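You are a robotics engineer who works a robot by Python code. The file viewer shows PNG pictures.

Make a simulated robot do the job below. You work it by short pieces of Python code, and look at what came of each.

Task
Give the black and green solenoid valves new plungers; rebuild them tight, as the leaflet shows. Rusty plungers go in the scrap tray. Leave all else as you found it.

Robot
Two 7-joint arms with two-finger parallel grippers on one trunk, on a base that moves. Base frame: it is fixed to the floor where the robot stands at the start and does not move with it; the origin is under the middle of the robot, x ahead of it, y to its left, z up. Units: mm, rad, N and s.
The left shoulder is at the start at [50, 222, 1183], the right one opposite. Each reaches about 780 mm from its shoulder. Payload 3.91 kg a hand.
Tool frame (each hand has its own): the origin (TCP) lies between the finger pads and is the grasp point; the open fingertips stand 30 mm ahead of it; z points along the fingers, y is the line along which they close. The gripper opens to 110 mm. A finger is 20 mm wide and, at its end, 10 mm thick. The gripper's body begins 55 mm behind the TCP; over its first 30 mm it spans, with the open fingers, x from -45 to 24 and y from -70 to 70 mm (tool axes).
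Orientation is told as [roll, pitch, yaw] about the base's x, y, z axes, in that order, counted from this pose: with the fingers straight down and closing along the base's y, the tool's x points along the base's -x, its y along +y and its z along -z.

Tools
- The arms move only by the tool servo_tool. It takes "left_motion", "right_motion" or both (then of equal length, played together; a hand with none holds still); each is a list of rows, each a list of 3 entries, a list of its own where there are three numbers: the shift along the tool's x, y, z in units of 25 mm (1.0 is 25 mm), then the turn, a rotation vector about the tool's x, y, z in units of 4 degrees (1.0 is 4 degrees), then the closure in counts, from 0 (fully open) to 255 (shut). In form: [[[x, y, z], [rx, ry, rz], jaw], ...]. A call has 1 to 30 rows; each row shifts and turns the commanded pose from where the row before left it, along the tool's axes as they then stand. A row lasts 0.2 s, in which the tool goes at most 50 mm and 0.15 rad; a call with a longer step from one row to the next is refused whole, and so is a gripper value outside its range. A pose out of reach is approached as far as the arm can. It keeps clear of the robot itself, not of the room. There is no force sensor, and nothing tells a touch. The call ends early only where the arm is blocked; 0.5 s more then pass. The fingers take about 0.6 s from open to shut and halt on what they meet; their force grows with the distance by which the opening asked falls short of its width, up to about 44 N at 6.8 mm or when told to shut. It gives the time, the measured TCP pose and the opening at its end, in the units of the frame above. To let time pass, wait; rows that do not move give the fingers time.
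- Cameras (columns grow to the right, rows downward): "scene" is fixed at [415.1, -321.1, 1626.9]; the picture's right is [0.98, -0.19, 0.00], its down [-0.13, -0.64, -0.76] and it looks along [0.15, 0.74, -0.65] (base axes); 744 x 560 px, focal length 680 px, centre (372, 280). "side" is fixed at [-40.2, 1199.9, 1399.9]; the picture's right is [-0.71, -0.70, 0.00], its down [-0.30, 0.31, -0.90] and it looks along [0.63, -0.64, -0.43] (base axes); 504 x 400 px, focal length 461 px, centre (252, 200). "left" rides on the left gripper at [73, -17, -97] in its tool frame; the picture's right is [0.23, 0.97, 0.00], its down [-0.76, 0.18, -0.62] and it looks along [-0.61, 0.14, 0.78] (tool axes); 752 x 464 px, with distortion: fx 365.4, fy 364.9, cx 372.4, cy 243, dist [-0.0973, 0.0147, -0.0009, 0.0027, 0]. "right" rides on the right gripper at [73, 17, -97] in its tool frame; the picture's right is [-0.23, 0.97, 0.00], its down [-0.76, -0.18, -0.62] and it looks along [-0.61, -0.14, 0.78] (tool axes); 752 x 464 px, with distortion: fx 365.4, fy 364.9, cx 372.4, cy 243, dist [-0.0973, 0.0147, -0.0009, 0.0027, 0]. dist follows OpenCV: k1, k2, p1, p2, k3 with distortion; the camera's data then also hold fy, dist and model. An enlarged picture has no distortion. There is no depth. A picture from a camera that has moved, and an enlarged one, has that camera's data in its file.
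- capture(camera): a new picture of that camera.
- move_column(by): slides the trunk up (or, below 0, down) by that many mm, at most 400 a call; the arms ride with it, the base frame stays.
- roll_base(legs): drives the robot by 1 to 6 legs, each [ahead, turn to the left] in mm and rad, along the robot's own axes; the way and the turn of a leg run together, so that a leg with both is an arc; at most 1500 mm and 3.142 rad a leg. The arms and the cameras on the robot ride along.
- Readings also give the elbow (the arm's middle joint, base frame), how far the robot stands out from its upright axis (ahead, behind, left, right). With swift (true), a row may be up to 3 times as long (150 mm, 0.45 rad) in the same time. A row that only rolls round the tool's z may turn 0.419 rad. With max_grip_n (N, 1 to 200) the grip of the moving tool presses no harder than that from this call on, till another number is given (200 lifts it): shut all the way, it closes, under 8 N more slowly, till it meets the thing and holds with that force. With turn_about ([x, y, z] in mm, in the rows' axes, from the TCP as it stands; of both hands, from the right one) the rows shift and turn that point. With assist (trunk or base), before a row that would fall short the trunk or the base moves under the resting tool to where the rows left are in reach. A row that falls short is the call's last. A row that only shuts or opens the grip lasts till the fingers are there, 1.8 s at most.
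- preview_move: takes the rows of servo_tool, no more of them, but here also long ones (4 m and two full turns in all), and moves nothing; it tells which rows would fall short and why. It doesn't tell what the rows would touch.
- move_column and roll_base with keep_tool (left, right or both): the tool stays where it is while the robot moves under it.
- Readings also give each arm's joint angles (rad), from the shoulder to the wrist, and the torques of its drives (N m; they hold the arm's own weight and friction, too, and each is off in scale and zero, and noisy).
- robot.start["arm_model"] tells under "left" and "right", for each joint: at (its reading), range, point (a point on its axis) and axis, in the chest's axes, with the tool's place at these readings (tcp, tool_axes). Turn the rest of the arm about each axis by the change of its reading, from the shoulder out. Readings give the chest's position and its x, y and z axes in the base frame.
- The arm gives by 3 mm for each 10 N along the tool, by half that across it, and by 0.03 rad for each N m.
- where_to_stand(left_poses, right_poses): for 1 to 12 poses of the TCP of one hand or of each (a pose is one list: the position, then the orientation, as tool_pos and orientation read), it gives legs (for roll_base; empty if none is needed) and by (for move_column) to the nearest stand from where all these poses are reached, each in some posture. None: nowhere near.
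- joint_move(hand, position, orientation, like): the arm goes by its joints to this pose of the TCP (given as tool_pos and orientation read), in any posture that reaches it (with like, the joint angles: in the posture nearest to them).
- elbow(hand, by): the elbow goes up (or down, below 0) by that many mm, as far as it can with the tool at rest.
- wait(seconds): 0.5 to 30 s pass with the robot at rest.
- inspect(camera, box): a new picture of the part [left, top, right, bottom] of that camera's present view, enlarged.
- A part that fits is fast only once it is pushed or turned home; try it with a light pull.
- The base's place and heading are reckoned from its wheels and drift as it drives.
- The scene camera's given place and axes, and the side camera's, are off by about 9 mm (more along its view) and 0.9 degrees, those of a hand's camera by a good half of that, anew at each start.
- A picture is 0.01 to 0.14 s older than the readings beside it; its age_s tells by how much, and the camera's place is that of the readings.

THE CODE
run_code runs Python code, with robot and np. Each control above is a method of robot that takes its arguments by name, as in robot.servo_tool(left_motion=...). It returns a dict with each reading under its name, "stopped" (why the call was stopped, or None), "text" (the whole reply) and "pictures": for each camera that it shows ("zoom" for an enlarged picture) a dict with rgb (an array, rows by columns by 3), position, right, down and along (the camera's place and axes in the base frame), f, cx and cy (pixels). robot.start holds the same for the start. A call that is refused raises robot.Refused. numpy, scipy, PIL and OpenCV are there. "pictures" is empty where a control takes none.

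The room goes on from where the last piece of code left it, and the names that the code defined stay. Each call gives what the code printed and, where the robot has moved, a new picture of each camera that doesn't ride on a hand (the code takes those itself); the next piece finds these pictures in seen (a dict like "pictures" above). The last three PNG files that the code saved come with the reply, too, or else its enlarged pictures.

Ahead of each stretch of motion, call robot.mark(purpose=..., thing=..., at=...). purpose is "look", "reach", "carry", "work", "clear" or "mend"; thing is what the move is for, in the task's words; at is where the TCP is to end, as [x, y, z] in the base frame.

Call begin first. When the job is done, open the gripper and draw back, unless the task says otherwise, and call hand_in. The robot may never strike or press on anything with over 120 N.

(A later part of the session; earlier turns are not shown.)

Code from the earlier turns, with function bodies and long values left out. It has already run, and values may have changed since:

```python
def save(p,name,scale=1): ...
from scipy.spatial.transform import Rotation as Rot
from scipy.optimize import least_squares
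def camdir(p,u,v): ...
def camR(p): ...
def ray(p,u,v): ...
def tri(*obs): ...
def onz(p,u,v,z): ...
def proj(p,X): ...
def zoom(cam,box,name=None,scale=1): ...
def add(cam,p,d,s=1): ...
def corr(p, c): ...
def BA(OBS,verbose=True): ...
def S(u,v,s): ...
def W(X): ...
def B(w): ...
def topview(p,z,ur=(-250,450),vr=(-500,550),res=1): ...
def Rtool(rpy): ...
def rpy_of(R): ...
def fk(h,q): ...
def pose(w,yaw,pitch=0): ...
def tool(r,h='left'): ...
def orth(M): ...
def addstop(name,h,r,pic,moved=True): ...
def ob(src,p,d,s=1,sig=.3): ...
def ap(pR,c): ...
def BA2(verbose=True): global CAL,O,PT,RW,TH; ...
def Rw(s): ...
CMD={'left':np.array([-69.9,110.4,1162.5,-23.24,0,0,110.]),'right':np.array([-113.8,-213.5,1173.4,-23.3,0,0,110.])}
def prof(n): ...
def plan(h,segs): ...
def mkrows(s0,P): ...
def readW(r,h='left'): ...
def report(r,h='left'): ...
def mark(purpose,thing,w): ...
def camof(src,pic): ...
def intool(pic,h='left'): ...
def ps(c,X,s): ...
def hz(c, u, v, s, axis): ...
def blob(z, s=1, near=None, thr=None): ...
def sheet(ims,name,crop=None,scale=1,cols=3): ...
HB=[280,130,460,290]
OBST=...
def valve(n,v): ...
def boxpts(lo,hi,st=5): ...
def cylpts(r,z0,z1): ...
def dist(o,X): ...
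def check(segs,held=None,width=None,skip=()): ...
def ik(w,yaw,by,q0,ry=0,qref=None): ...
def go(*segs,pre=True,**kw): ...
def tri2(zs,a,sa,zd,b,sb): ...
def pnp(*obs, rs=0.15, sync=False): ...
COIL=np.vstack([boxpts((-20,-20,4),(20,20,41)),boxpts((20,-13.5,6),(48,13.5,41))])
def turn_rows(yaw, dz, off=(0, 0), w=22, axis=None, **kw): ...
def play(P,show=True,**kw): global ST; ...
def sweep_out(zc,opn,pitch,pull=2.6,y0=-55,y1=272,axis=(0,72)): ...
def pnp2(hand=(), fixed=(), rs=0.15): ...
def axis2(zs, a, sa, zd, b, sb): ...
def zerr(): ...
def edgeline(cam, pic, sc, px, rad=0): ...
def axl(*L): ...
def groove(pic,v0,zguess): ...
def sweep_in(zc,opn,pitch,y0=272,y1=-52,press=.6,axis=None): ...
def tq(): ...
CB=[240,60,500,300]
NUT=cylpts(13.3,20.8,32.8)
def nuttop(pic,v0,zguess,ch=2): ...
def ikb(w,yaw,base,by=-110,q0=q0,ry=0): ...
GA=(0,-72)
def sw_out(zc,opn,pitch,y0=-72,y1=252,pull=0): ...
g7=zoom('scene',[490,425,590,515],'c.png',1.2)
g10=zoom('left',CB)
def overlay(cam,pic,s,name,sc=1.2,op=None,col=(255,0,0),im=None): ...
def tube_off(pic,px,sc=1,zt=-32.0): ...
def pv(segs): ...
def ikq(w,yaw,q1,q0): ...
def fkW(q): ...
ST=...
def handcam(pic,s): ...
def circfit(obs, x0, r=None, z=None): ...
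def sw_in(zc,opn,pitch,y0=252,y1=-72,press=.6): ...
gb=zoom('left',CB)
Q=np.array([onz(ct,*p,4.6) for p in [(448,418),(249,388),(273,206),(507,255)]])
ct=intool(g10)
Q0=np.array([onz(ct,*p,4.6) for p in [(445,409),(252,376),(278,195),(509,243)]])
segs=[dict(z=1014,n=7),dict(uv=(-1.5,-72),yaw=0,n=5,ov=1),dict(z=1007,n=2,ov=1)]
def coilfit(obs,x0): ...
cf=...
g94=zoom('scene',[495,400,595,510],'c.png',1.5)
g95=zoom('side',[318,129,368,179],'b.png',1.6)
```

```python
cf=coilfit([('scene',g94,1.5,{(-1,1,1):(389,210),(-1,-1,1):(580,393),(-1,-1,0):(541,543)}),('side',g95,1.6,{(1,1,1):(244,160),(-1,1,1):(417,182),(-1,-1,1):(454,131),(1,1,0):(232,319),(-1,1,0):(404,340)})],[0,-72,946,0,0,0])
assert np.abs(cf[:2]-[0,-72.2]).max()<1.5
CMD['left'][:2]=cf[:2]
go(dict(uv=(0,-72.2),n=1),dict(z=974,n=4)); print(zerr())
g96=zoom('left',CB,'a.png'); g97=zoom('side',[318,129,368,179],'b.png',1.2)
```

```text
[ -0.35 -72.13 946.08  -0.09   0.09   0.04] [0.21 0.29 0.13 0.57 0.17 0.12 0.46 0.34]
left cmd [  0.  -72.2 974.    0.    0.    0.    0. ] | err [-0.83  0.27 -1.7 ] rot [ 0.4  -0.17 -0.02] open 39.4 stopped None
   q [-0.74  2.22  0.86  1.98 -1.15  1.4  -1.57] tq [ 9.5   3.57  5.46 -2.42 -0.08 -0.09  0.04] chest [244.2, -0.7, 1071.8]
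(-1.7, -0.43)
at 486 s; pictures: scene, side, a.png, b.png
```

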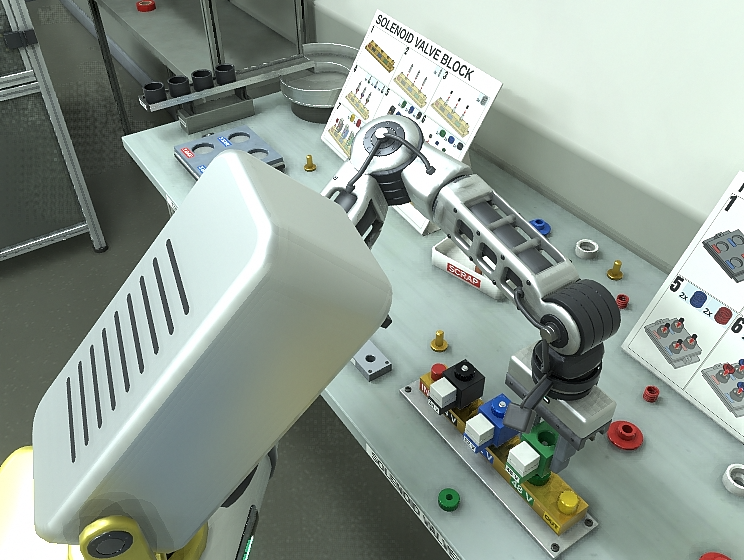

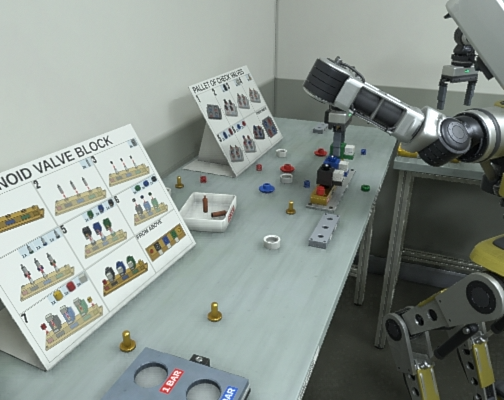

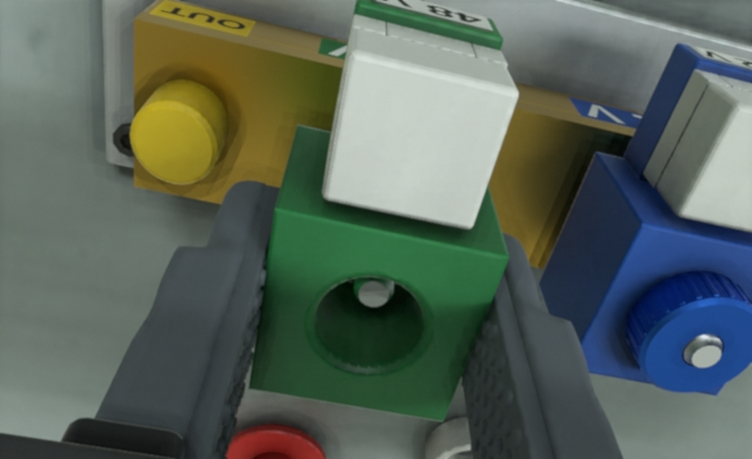

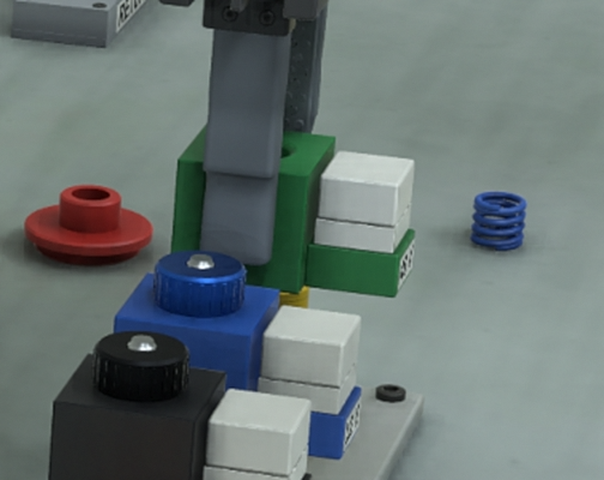

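```python
go(dict(z=947.8,n=5)); print(zerr()); ga=zoom('left',CB)
mark('clear','coil of the green solenoid valve',(0,-72,1000))
go(dict(op=56,n=1),show=False); gb=zoom('left',CB); sheet([g10,ga,gb],'a.png',cols=3,scale=.8)
for k in ('gcollar',): OBST.pop(k)
valve('g',-72); OBST.pop('gnut'); NP=(-97,-25.4); OBST['pnut']=('c',NP,13.5,873)
segs=[dict(z=1002,n=5),dict(uv=NP,yaw=175,op=44,ov=1),dict(z=918,n=8,ov=6)]
check(segs); print(plan('left',segs)[:,:4].round(0).tolist()); print(len(plan('left',segs))); pv(segs)
```

```text
left cmd [  0.  -72.2 947.8   0.    0.    0.    0. ] | err [-1.67  0.09  0.5 ] rot [ 0.29 -0.17 -0.02] open 39.4 stopped None
   q [-0.78  2.21  0.83  2.01 -1.19  1.34 -1.55] tq [ 9.87  3.57  5.09 -1.85 -0.06 -0.03  0.06] chest [244.1, -0.8, 1071.9]
(0.5, 0.91)
rows 31 max step 20.9 8.0 near: {('fing', 'yel'): 7.3, ('fing', 'bcoil'): 7.2, ('fing', 'gcoil'): 7.8}
[[0.0, -72.0, 951.0, 0.0], [0.0, -72.0, 964.0, 0.0], [0.0, -72.0, 985.0, 0.0], [0.0, -72.0, 999.0, 0.0], [-0.0, -72.0, 1002.0, 1.0], [-3.0, -71.0, 1002.0, 5.0], [-7.0, -69.0, 1002.0, 12.0], [-11.0, -67.0, 1002.0, 20.0], [-15.0, -65.0, 1002.0, 28.0], [-20.0, -63.0, 1002.0, 36.0], [-24.0, -60.0, 1002.0, 44.0], [-29.0, -58.0, 1002.0, 52.0], [-33.0, -56.0, 1002.0, 60.0], [-37.0, -54.0, 1002.0, 68.0], [-42.0, -52.0, 1002.0, 76.0], [-46.0, -50.0, 1002.0, 84.0], [-51.0, -48.0, 1002.0, 91.0], [-55.0, -46.0, 1002.0, 99.0], [-60.0, -43.0, 1002.0, 107.0], [-64.0, -41.0, 1002.0, 115.0], [-68.0, -39.0, 1002.0, 123.0], [-73.0, -37.0, 1002.0, 131.0], [-77.0, -35.0, 1002.0, 139.0], [-82.0, -33.0, 1000.0, 147.0], [-86.0, -31.0, 992.0, 155.0], [-90.0, -29.0, 977.0, 163.0], [-94.0, -27.0, 960.0, 170.0], [-97.0, -26.0, 943.0, 174.0], [-97.0, -25.0, 928.0, 175.0], [-97.0, -25.0, 920.0, 175.0], [-97.0, -25.0, 918.0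, 175.0]]
31
31 every row is in reach
at 488 s; pictures: scene, side, a.png
```

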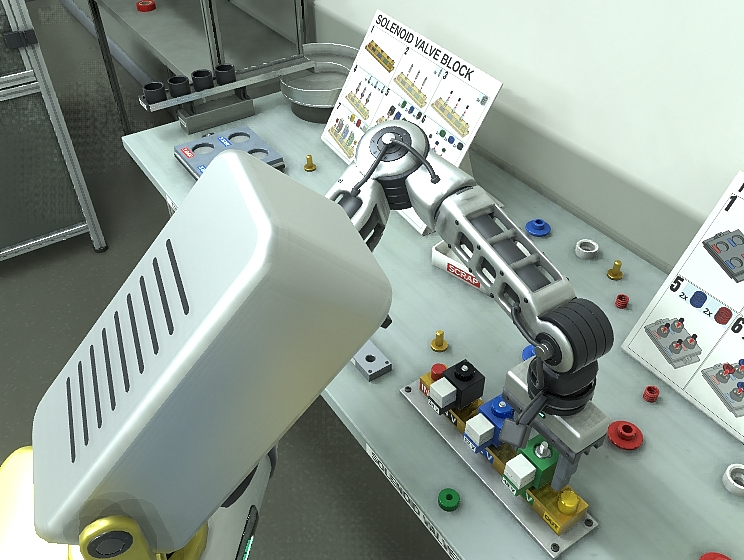

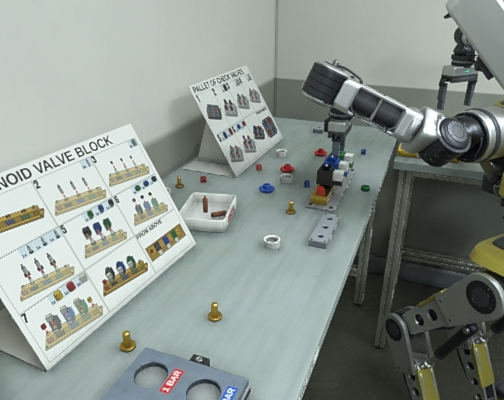

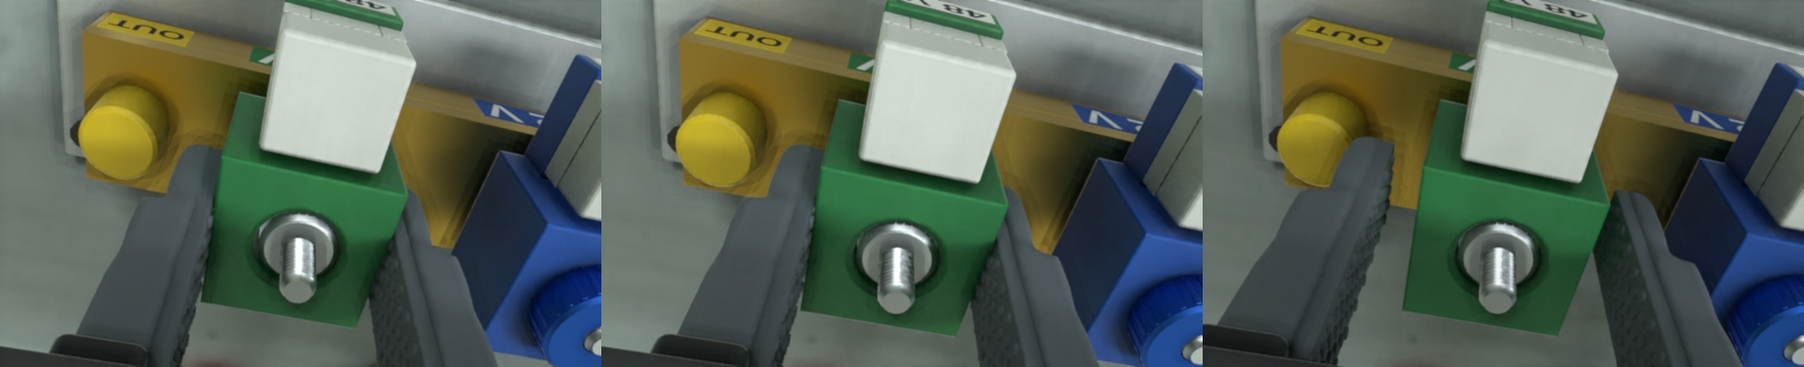

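```python
segs=[dict(z=1003,n=5),dict(uv=NP,yaw=175,op=44,ov=1),dict(z=918,n=7,ov=6)]
check(segs)
mark('reach','nut of the green solenoid valve',(*NP,894))
go(*segs); print(zerr())
g98=zoom('left',[240,60,500,300],'a.png',1.3); g99=zoom('scene',[410,440,500,530],'c.png',1.3); g100=zoom('side',[340,155,395,205],'b.png',1.4)
```

```text
rows 30 max step 21.7 8.0 near: {('fing', 'yel'): 7.4, ('fing', 'bcoil'): 7.2, ('fing', 'gcoil'): 7.8}
left cmd [-97.  -25.4 918.  175.    0.    0.   44. ] | err [-1.09  0.21 -1.2 ] rot [-0.15  0.3  -0.15] open 44.1 stopped None
   q [-0.45  2.33  0.45  2.44 -1.17  1.    1.72] tq [ 6.76  3.59  3.31 -1.8  -0.11  0.04  0.01] chest [244.1, -0.7, 1072.2]
(-1.2, -0.77)
at 494 s; pictures: scene, side, a.png, c.png, b.png
```

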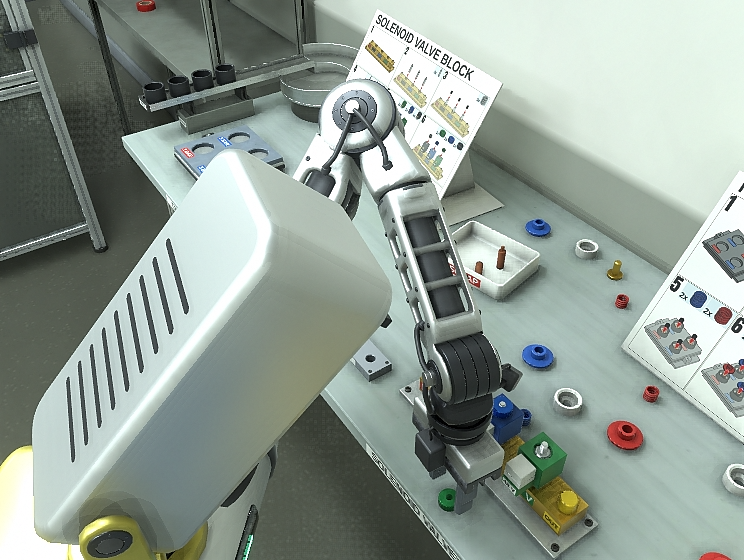

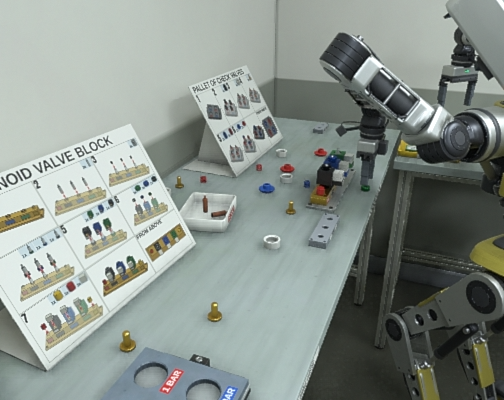

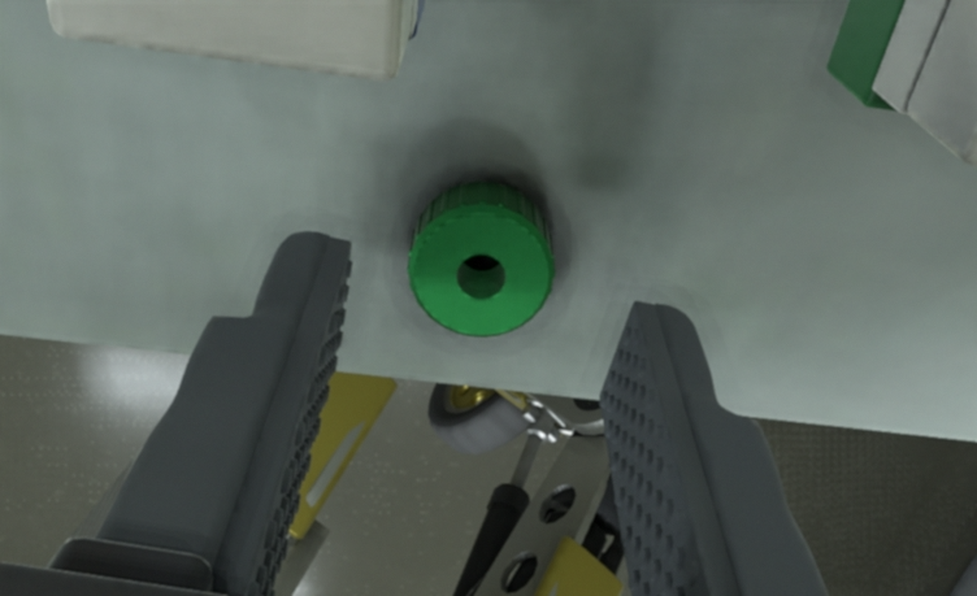

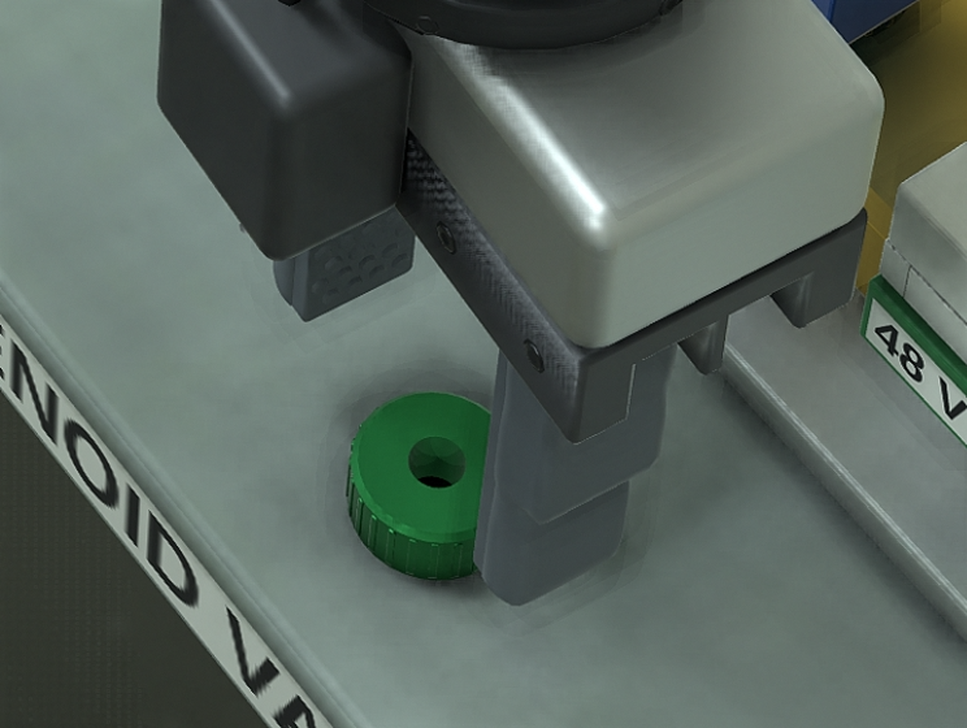

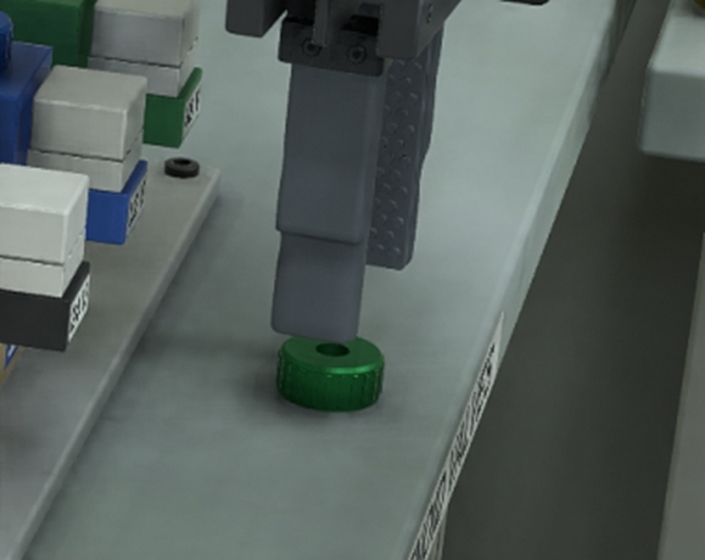

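```python
X=tri2(g99,(437,462),1.3,g100,(332,349),1.4)
s=pnp2(hand=[(g98,1.3,{tuple(X):(481,276)})],fixed=[('scene',g99,1.3,{(-1,-1):(305,321),(1,-1):(411,268),(-1,1):(474,563)}),('side',g100,1.4,{(-1,1):(404,270)})])
assert np.abs(s[:3]-CMD['left'][:3]).max()<4
CMD['left'][:3]=s[:3]
segs=[dict(uv=X[:2],n=2),dict(z=894.2,op=38,n=4,ov=1)]; check(segs)
go(*segs); print(zerr()); g101=zoom('left',HB,'a.png',1.3)
```

```text
tri [-96.87 -25.13 872.38] [0.02 0.02]
true [-97.61 -25.76 917.7  174.84   0.12  -0.28] off [-0.61 -0.36 -0.3  -0.16  0.12 -0.28] res [0.12 0.37 0.3  0.37 0.45]
rows 5 max step 9.5 0.0 near: {('fing', 'pnut'): 5.3}
left cmd [-96.87 -25.13 894.2  175.     0.     0.    38.  ] | err [-0.33 -0.77 -1.  ] rot [-0.15  0.3  -0.26] open 38.1 stopped None
   q [-0.55  2.3   0.47  2.45 -1.29  0.98  1.79] tq [ 6.65  3.74  3.54 -1.5  -0.13  0.04  0.07] chest [244.1, -0.8, 1072.3]
(-1.0, 0.32)
at 495 s; pictures: scene, side, a.png
```

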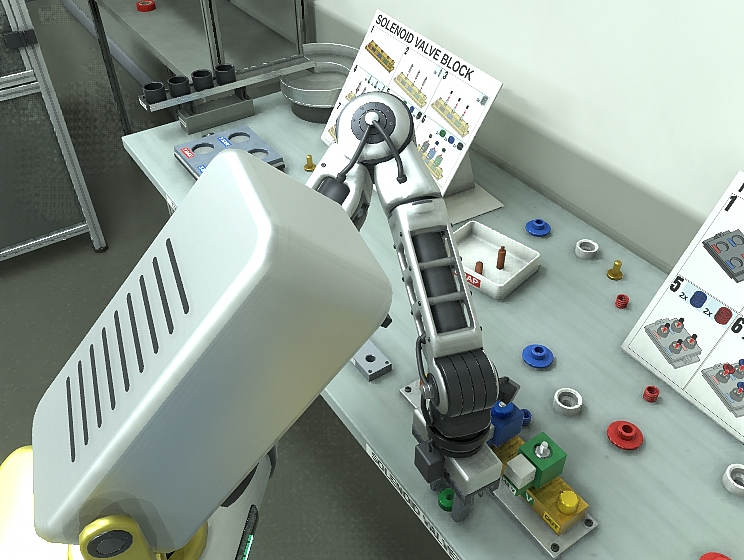

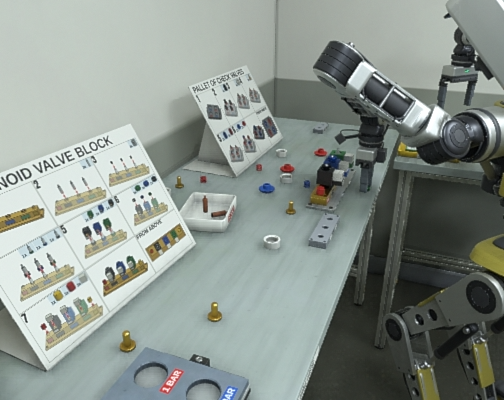

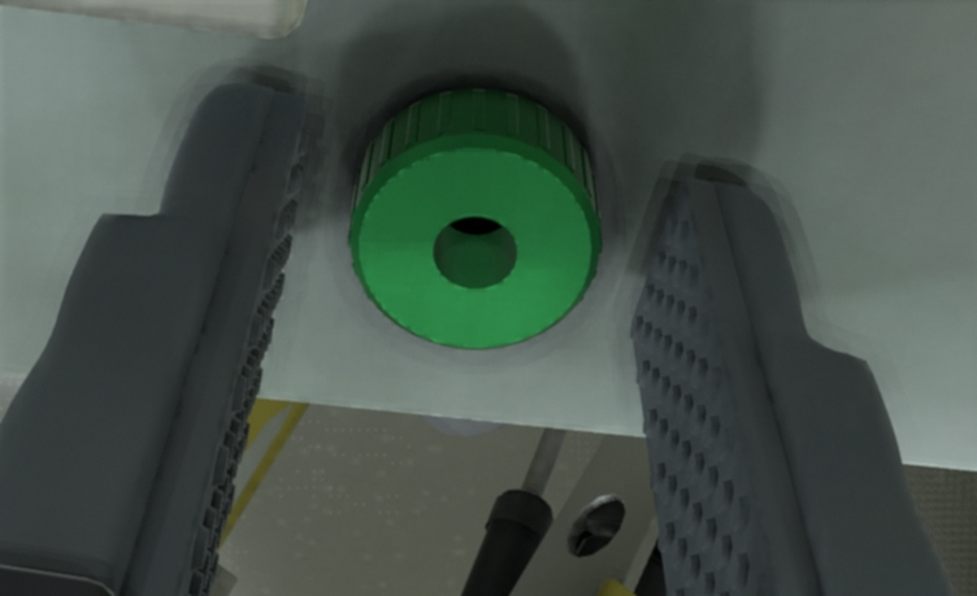

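```python
ct=intool(g101); P=onz(ct,*S(475,253,1.3),21.7); print(P); w=Rw(CMD['left'])@np.r_[P[:2],0]
go(dict(du=w[0]*.8,dv=w[1]*.8,n=1),dict(op=0,n=1),show=False); ga=zoom('left',HB); print(ST['left_opening'],onz(intool(ga),*S(478,265,1.3),21.7))
OBST.pop('pnut')
segs=[dict(z=1008,n=7),dict(uv=GA,yaw=252,ov=3),dict(z=997,n=3,ov=2)]
check(segs,held=NUT,width=26); print(plan('left',segs)[:,:4].round(0).tolist())
mark('carry','nut of the green solenoid valve',(0,-72,982.6))
go(*segs); print(zerr())
gb=zoom('left',HB); sheet([ga,gb],'a.png',cols=2); g102=zoom('scene',[518,410,578,475],'c.png',1.4); g103=zoom('side',[322,127,357,162],'b.png',1.6)
```

```text
[ 0.76 -0.51 21.7 ]
24.6 [-0.58  0.09 21.7 ]
rows 18 max step 28.5 7.7 near: {('held', 'gtube'): 5.7, ('fing', 'gtube'): 7.9}
[[-96.0, -25.0, 897.0, 175.0], [-96.0, -25.0, 911.0, 175.0], [-96.0, -25.0, 937.0, 175.0], [-96.0, -25.0, 965.0, 175.0], [-95.0, -25.0, 991.0, 176.0], [-91.0, -28.0, 1005.0, 180.0], [-82.0, -32.0, 1008.0, 187.0], [-72.0, -37.0, 1008.0, 194.0], [-63.0, -41.0, 1008.0, 202.0], [-53.0, -46.0, 1008.0, 210.0], [-43.0, -51.0, 1008.0, 217.0], [-34.0, -55.0, 1008.0, 225.0], [-24.0, -60.0, 1008.0, 233.0], [-14.0, -65.0, 1008.0, 240.0], [-6.0, -69.0, 1008.0, 247.0], [-1.0, -72.0, 1006.0, 251.0], [0.0, -72.0, 999.0, 252.0], [0.0, -72.0, 997.0, 252.0]]
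left cmd [  0. -72. 997. 252.   0.   0.   0.] | err [-0.03  1.69 -2.  ] rot [ 0.2   0.24 -0.31] open 24.6 stopped None
   q [-0.47  2.39  0.55  1.96 -0.92  1.25  2.67] tq [ 8.9   4.66  4.28 -3.07 -0.09  0.01  0.04] chest [244.1, -0.8, 1071.5]
(-2.0, -0.15)
at 500 s; pictures: scene, side, a.png, c.png, b.png
```

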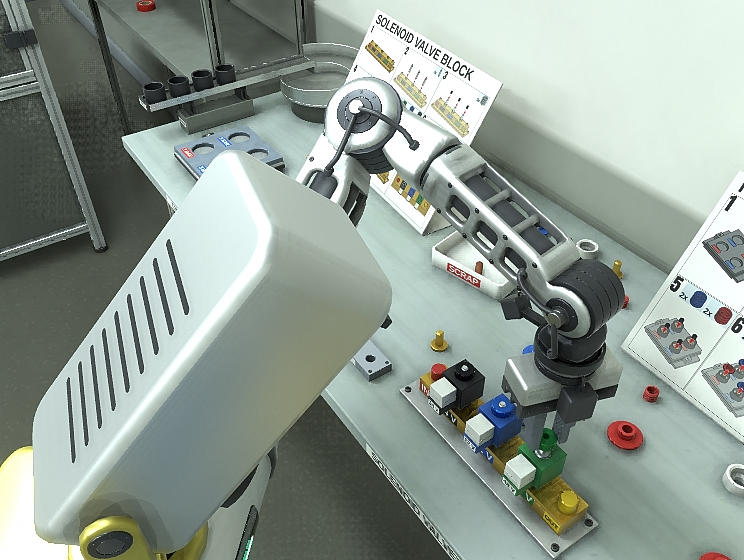

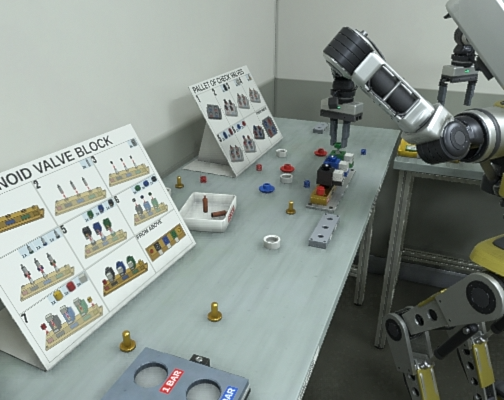

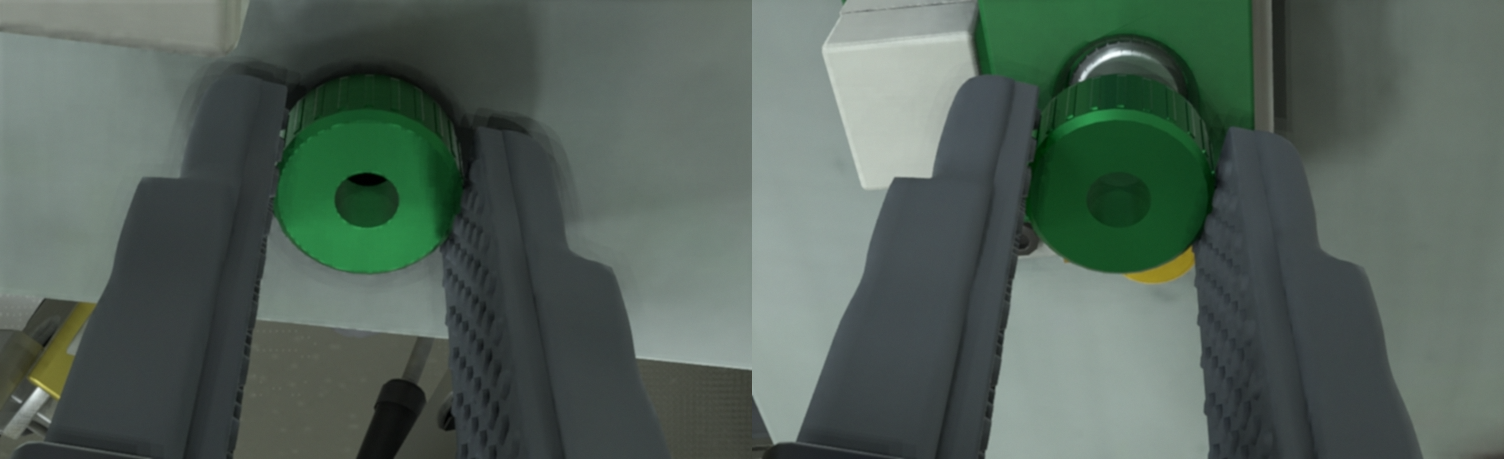

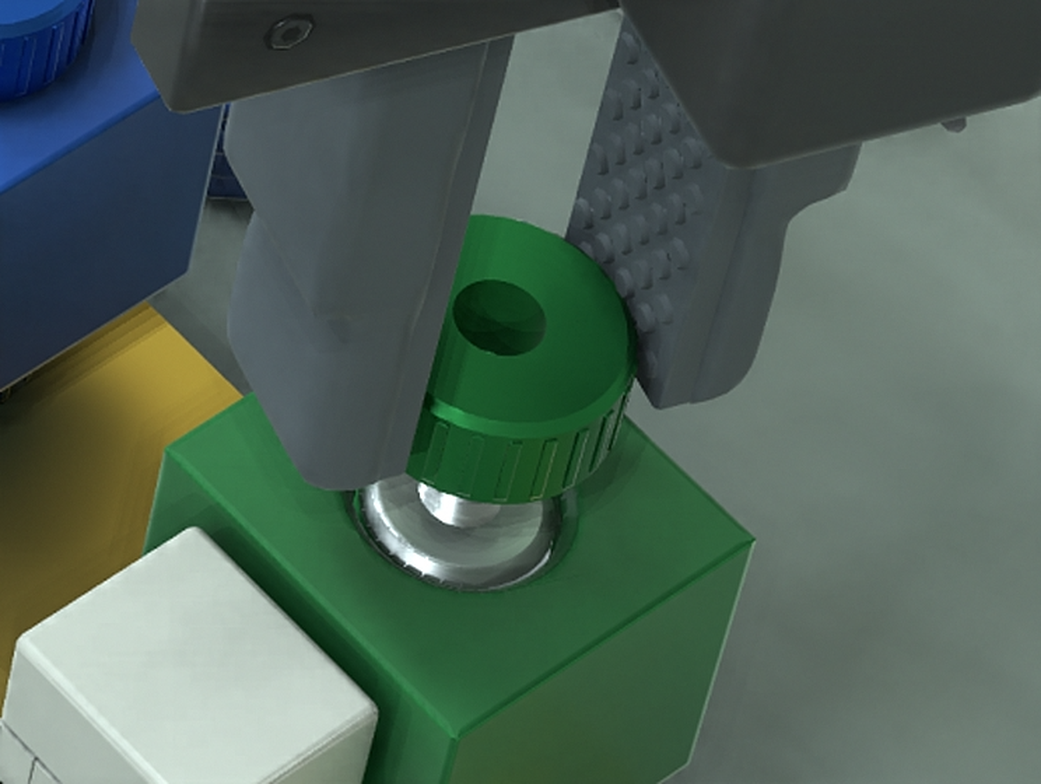

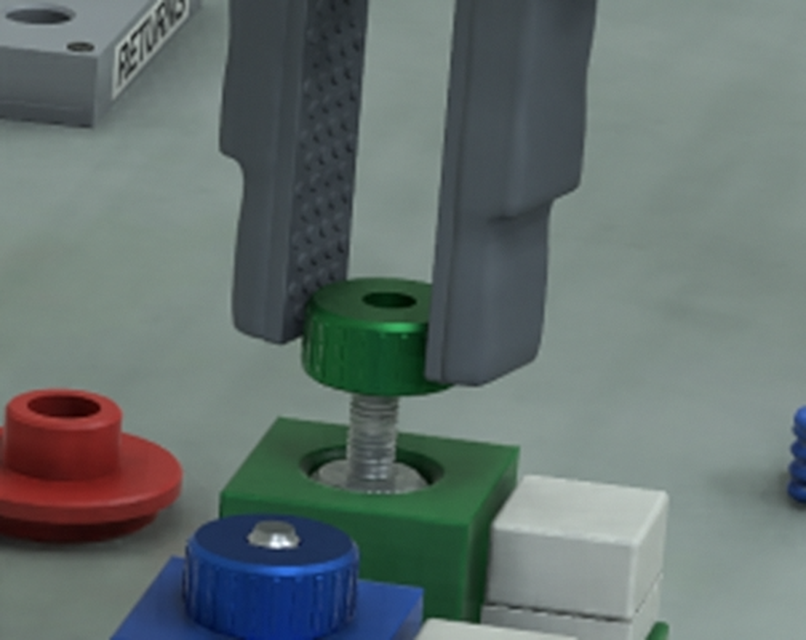

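```python
X=tri2(g102,(500,317),1.4,g103,(390,300),1.6)
print('stud',axis2(g102,[(418,492),(499,515)],1.4,g103,[(347,450),(396,450)],1.6))
print('stud in g7',onz(camof('scene',g7),*S(483,138,1.2),959.6))
s=pnp2(fixed=[('scene',g102,1.4,{(-1,1):(660,409),(-1,-1):(404,476)}),('side',g103,1.6,{(1,1):(282,343),(1,-1):(425,380)})])
```

```text
tri [ -0.96 -72.16 974.19] [0.18 0.18]
stud [ -0.06 -72.38]
stud in g7 [  0.3  -72.04 959.6 ]
true [ -0.61 -71.7  996.66 251.71  -0.25   0.1 ] off [-0.61  0.3  -0.34 -0.29 -0.25  0.1 ] res [0.48 0.16 0.29 0.6 ]
at 500 s; pictures: none, as the robot has not moved
```

```python
CMD['left'][:2]=[-.96,-71.96]
go(dict(uv=GA,n=2),dict(z=989.5,n=3)); print(zerr())
gb=zoom('left',HB,'a.png'); g104=zoom('scene',[518,410,578,475],'c.png',1.4); g105=zoom('side',[322,127,357,162],'b.png',1.6)
```

```text
left cmd [  0.  -72.  989.5 252.    0.    0.    0. ] | err [ 0.23 -0.49 -0.1 ] rot [ 0.16  0.13 -0.37] open 24.6 stopped None
   q [-0.49  2.4   0.54  1.97 -0.93  1.23  2.68] tq [ 8.53  4.09  4.13 -3.06 -0.11 -0.03  0.05] chest [244.1, -0.8, 1071.5]
(-0.1, 0.15)
at 501 s; pictures: scene, side, a.png, c.png, b.png
```

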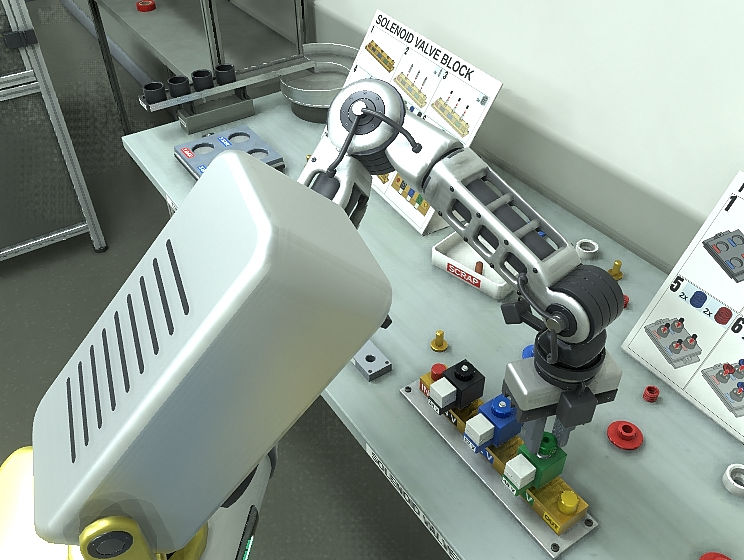

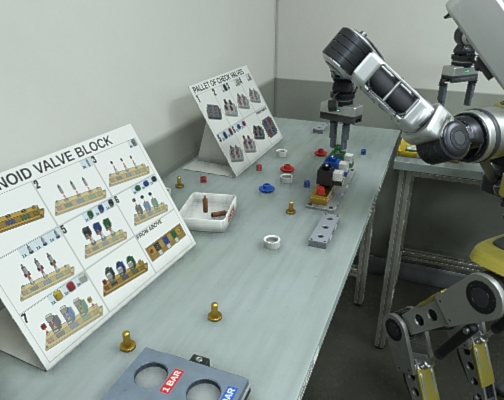

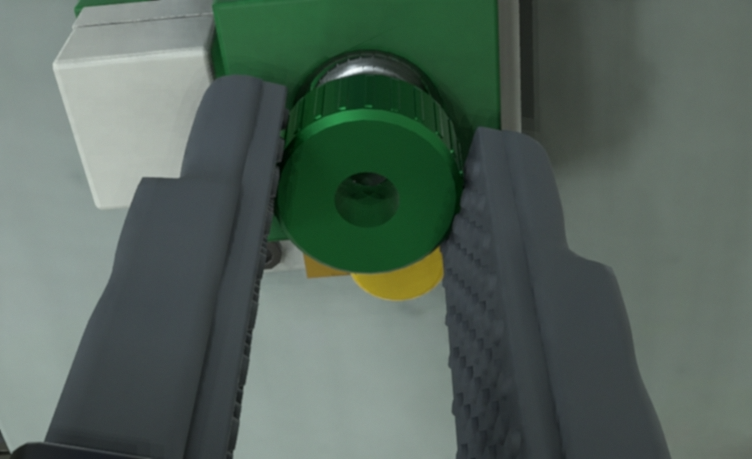

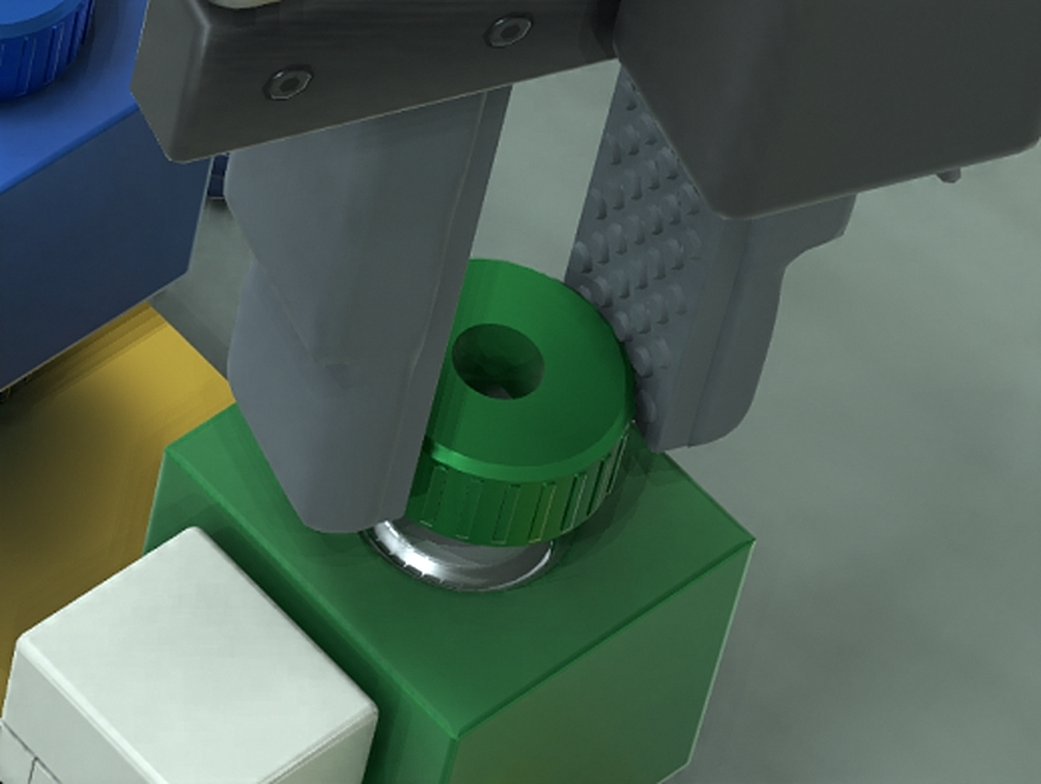

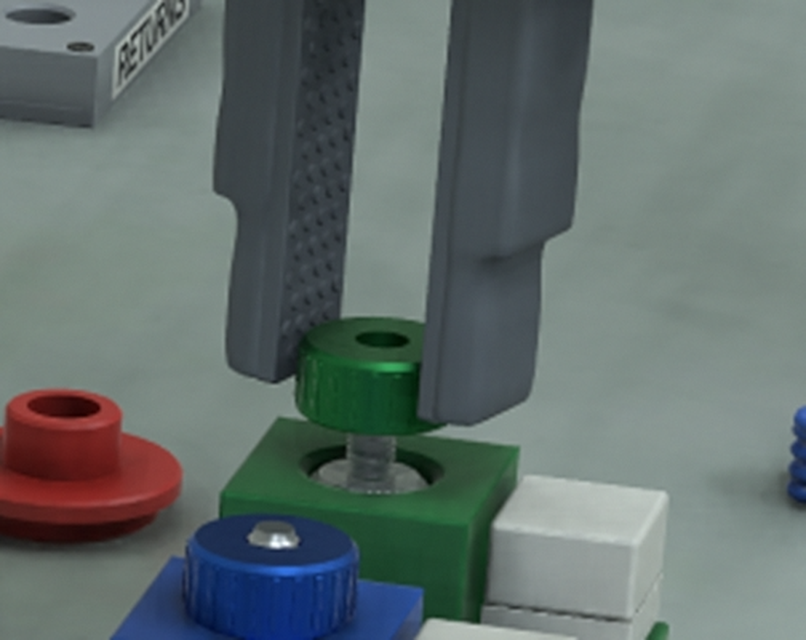

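```python
X=tri2(g104,(498,361),1.4,g105,(382,339),1.6)
CMD['left'][:2]=np.clip(X[:2]+[-.05,.2],[-1,-73],[1,-71])
go(dict(uv=GA,z=983.3,n=3)); print(zerr())
gb=zoom('left',HB,'a.png'); g106=zoom('scene',[518,410,578,475],'c.png',1.4); g107=zoom('side',[322,127,357,162],'b.png',1.6)
```

```text
tri [ -0.16 -72.67 967.35] [0.1 0.1]
left cmd [  0.  -72.  983.3 252.    0.    0.    0. ] | err [-0.06  0.61  1.  ] rot [ 0.18  0.   -0.49] open 24.6 stopped None
   q [-0.5   2.4   0.54  1.97 -0.94  1.22  2.68] tq [ 7.05  4.4   3.73 -3.33 -0.23 -0.41 -0.02] chest [243.6, -0.8, 1071.7]
(1.0, 1.47)
at 502 s; pictures: scene, side, a.png, c.png, b.png
```

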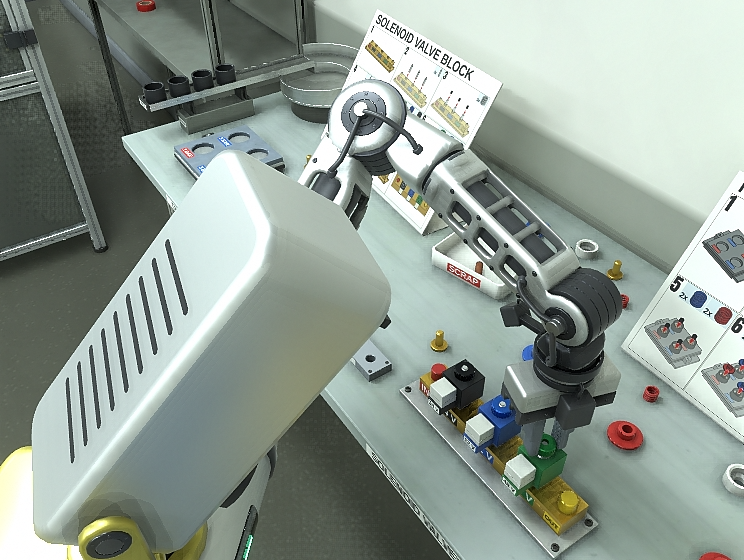

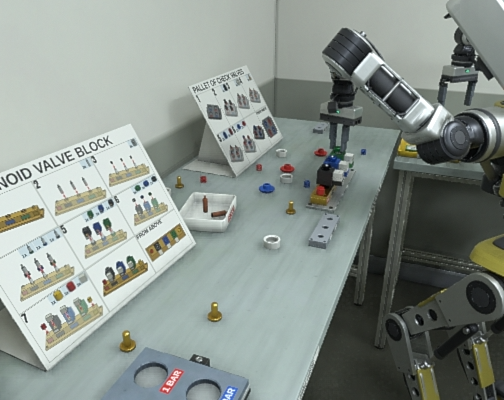

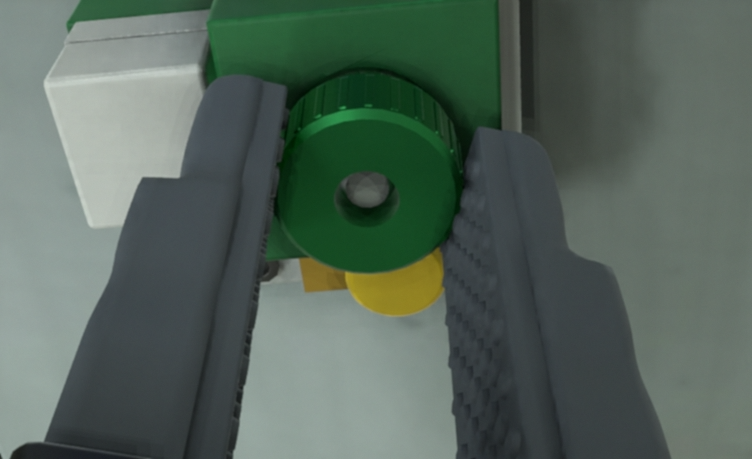

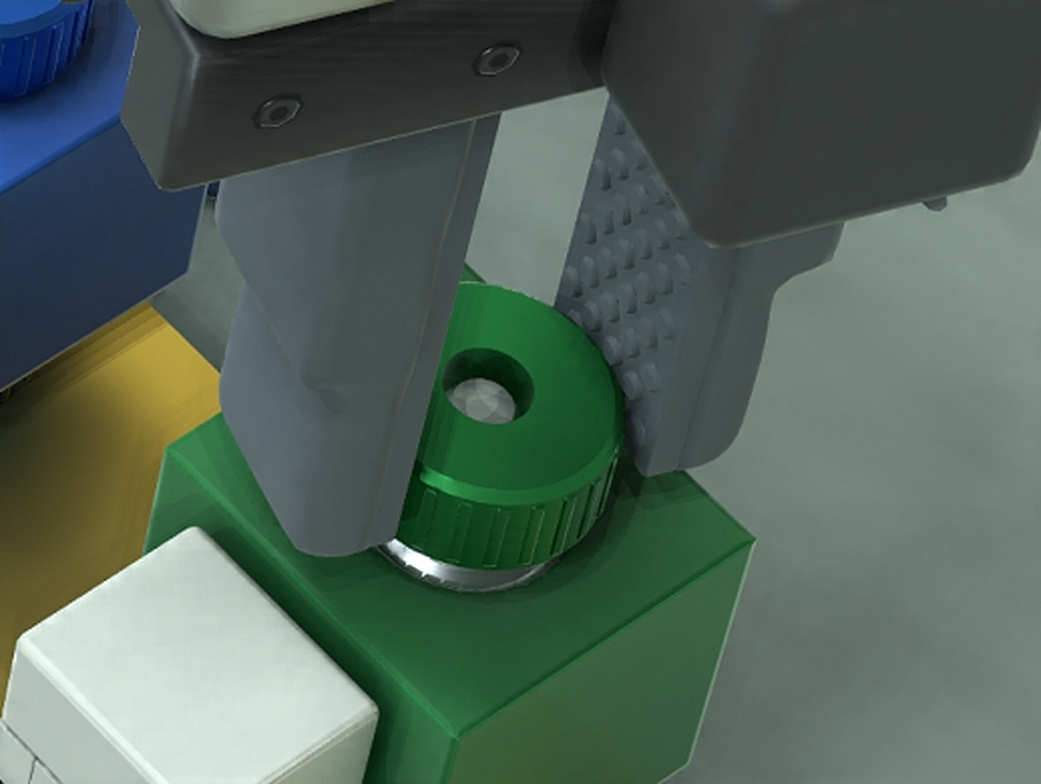

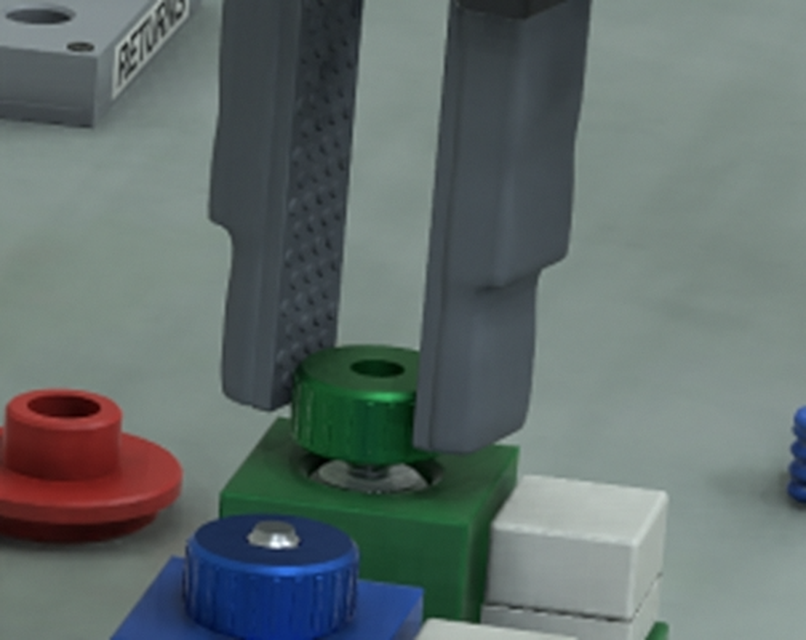

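```python
X=tri2(g106,(488,386),1.4,g107,(377,368),1.6)
mark('work','nut of the green solenoid valve',(0,-72,982.2))
go(dict(yaw=-72,dz=-1.125,w=23)); tq()
gc=zoom('left',HB); sheet([gb,gc],'a.png',cols=2); g108=zoom('side',[322,127,357,162],'b.png',1.6)
```

```text
tri [  0.13 -72.12 962.6 ] [0.06 0.06]
left cmd [  0.   -72.   982.17 -72.     0.     0.     0.  ] | err [0.55 0.25 0.23] rot [0.16 0.23 0.01] open 24.6 stopped None
   q [-0.86  2.16  1.04  1.97 -1.19  1.51 -2.8 ] tq [ 9.28  2.73  4.46 -2.46 -0.66  0.25 -0.03] chest [243.7, -1.0, 1071.4]
yaw -72.0 tq7 -0.03 lag 0.01 open 24.6 z (0.23, 1.88) tq56 [-0.66, 0.25]
at 506 s; pictures: scene, side, a.png, b.png
```

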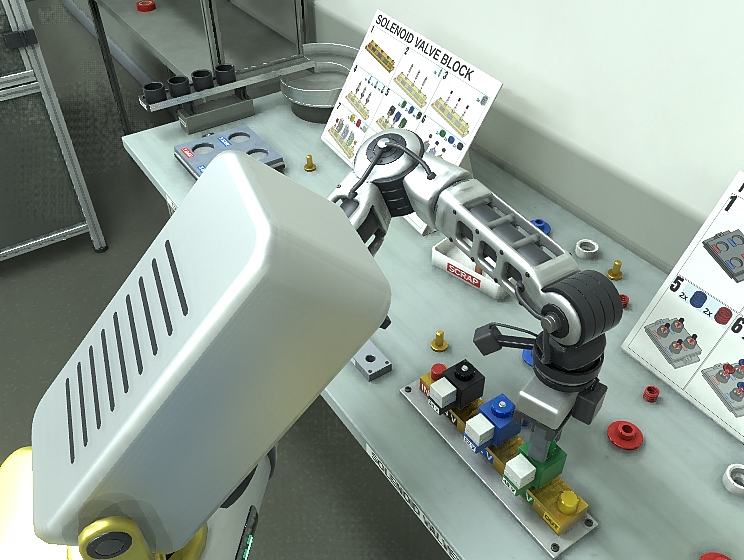

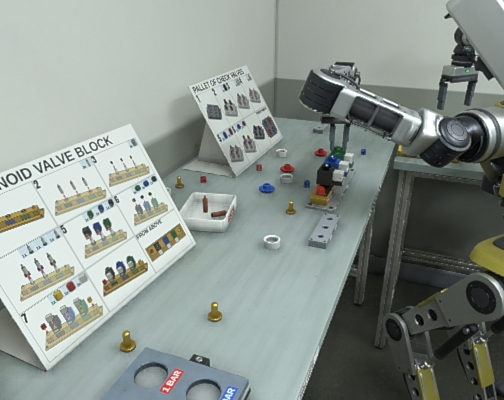

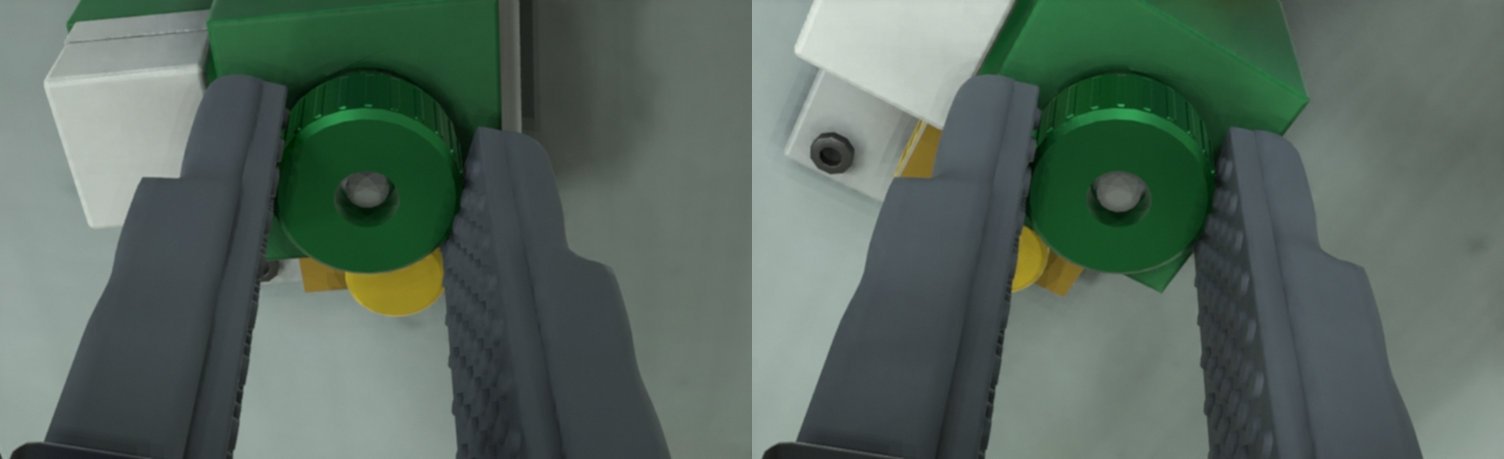

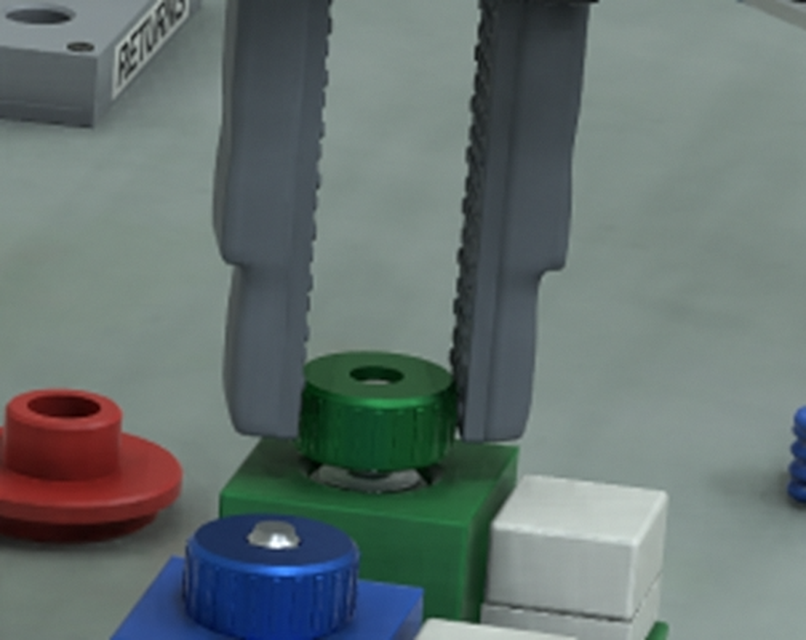

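```python
mark('work','nut of the green solenoid valve',(0,-72,979.1))
ims=[]; sd=[]
for r in (3.9,2.75,1.63):
    ims+=sw_in(979.2+r,36,1.25,press=.5); sd.append(zoom('side',[322,127,357,162]))
sheet(ims,'a.png',crop=(200,0,560,260),cols=6,scale=.9); sheet(sd,'b.png',cols=3)
```

```text
yaw -72.0 tq7 -0.03 lag -0.1 open 24.7 z (-2.18, 0.64) tq56 [-0.61, -0.07]
yaw -72.0 tq7 -0.03 lag -0.28 open 24.2 z (0.77, -0.22) tq56 [-0.57, -0.23]
yaw -72.0 tq7 -0.01 lag -0.56 open 24.2 z (-0.81, 0.5) tq56 [-0.96, 0.26]
at 533 s; pictures: scene, side, a.png, b.png
```

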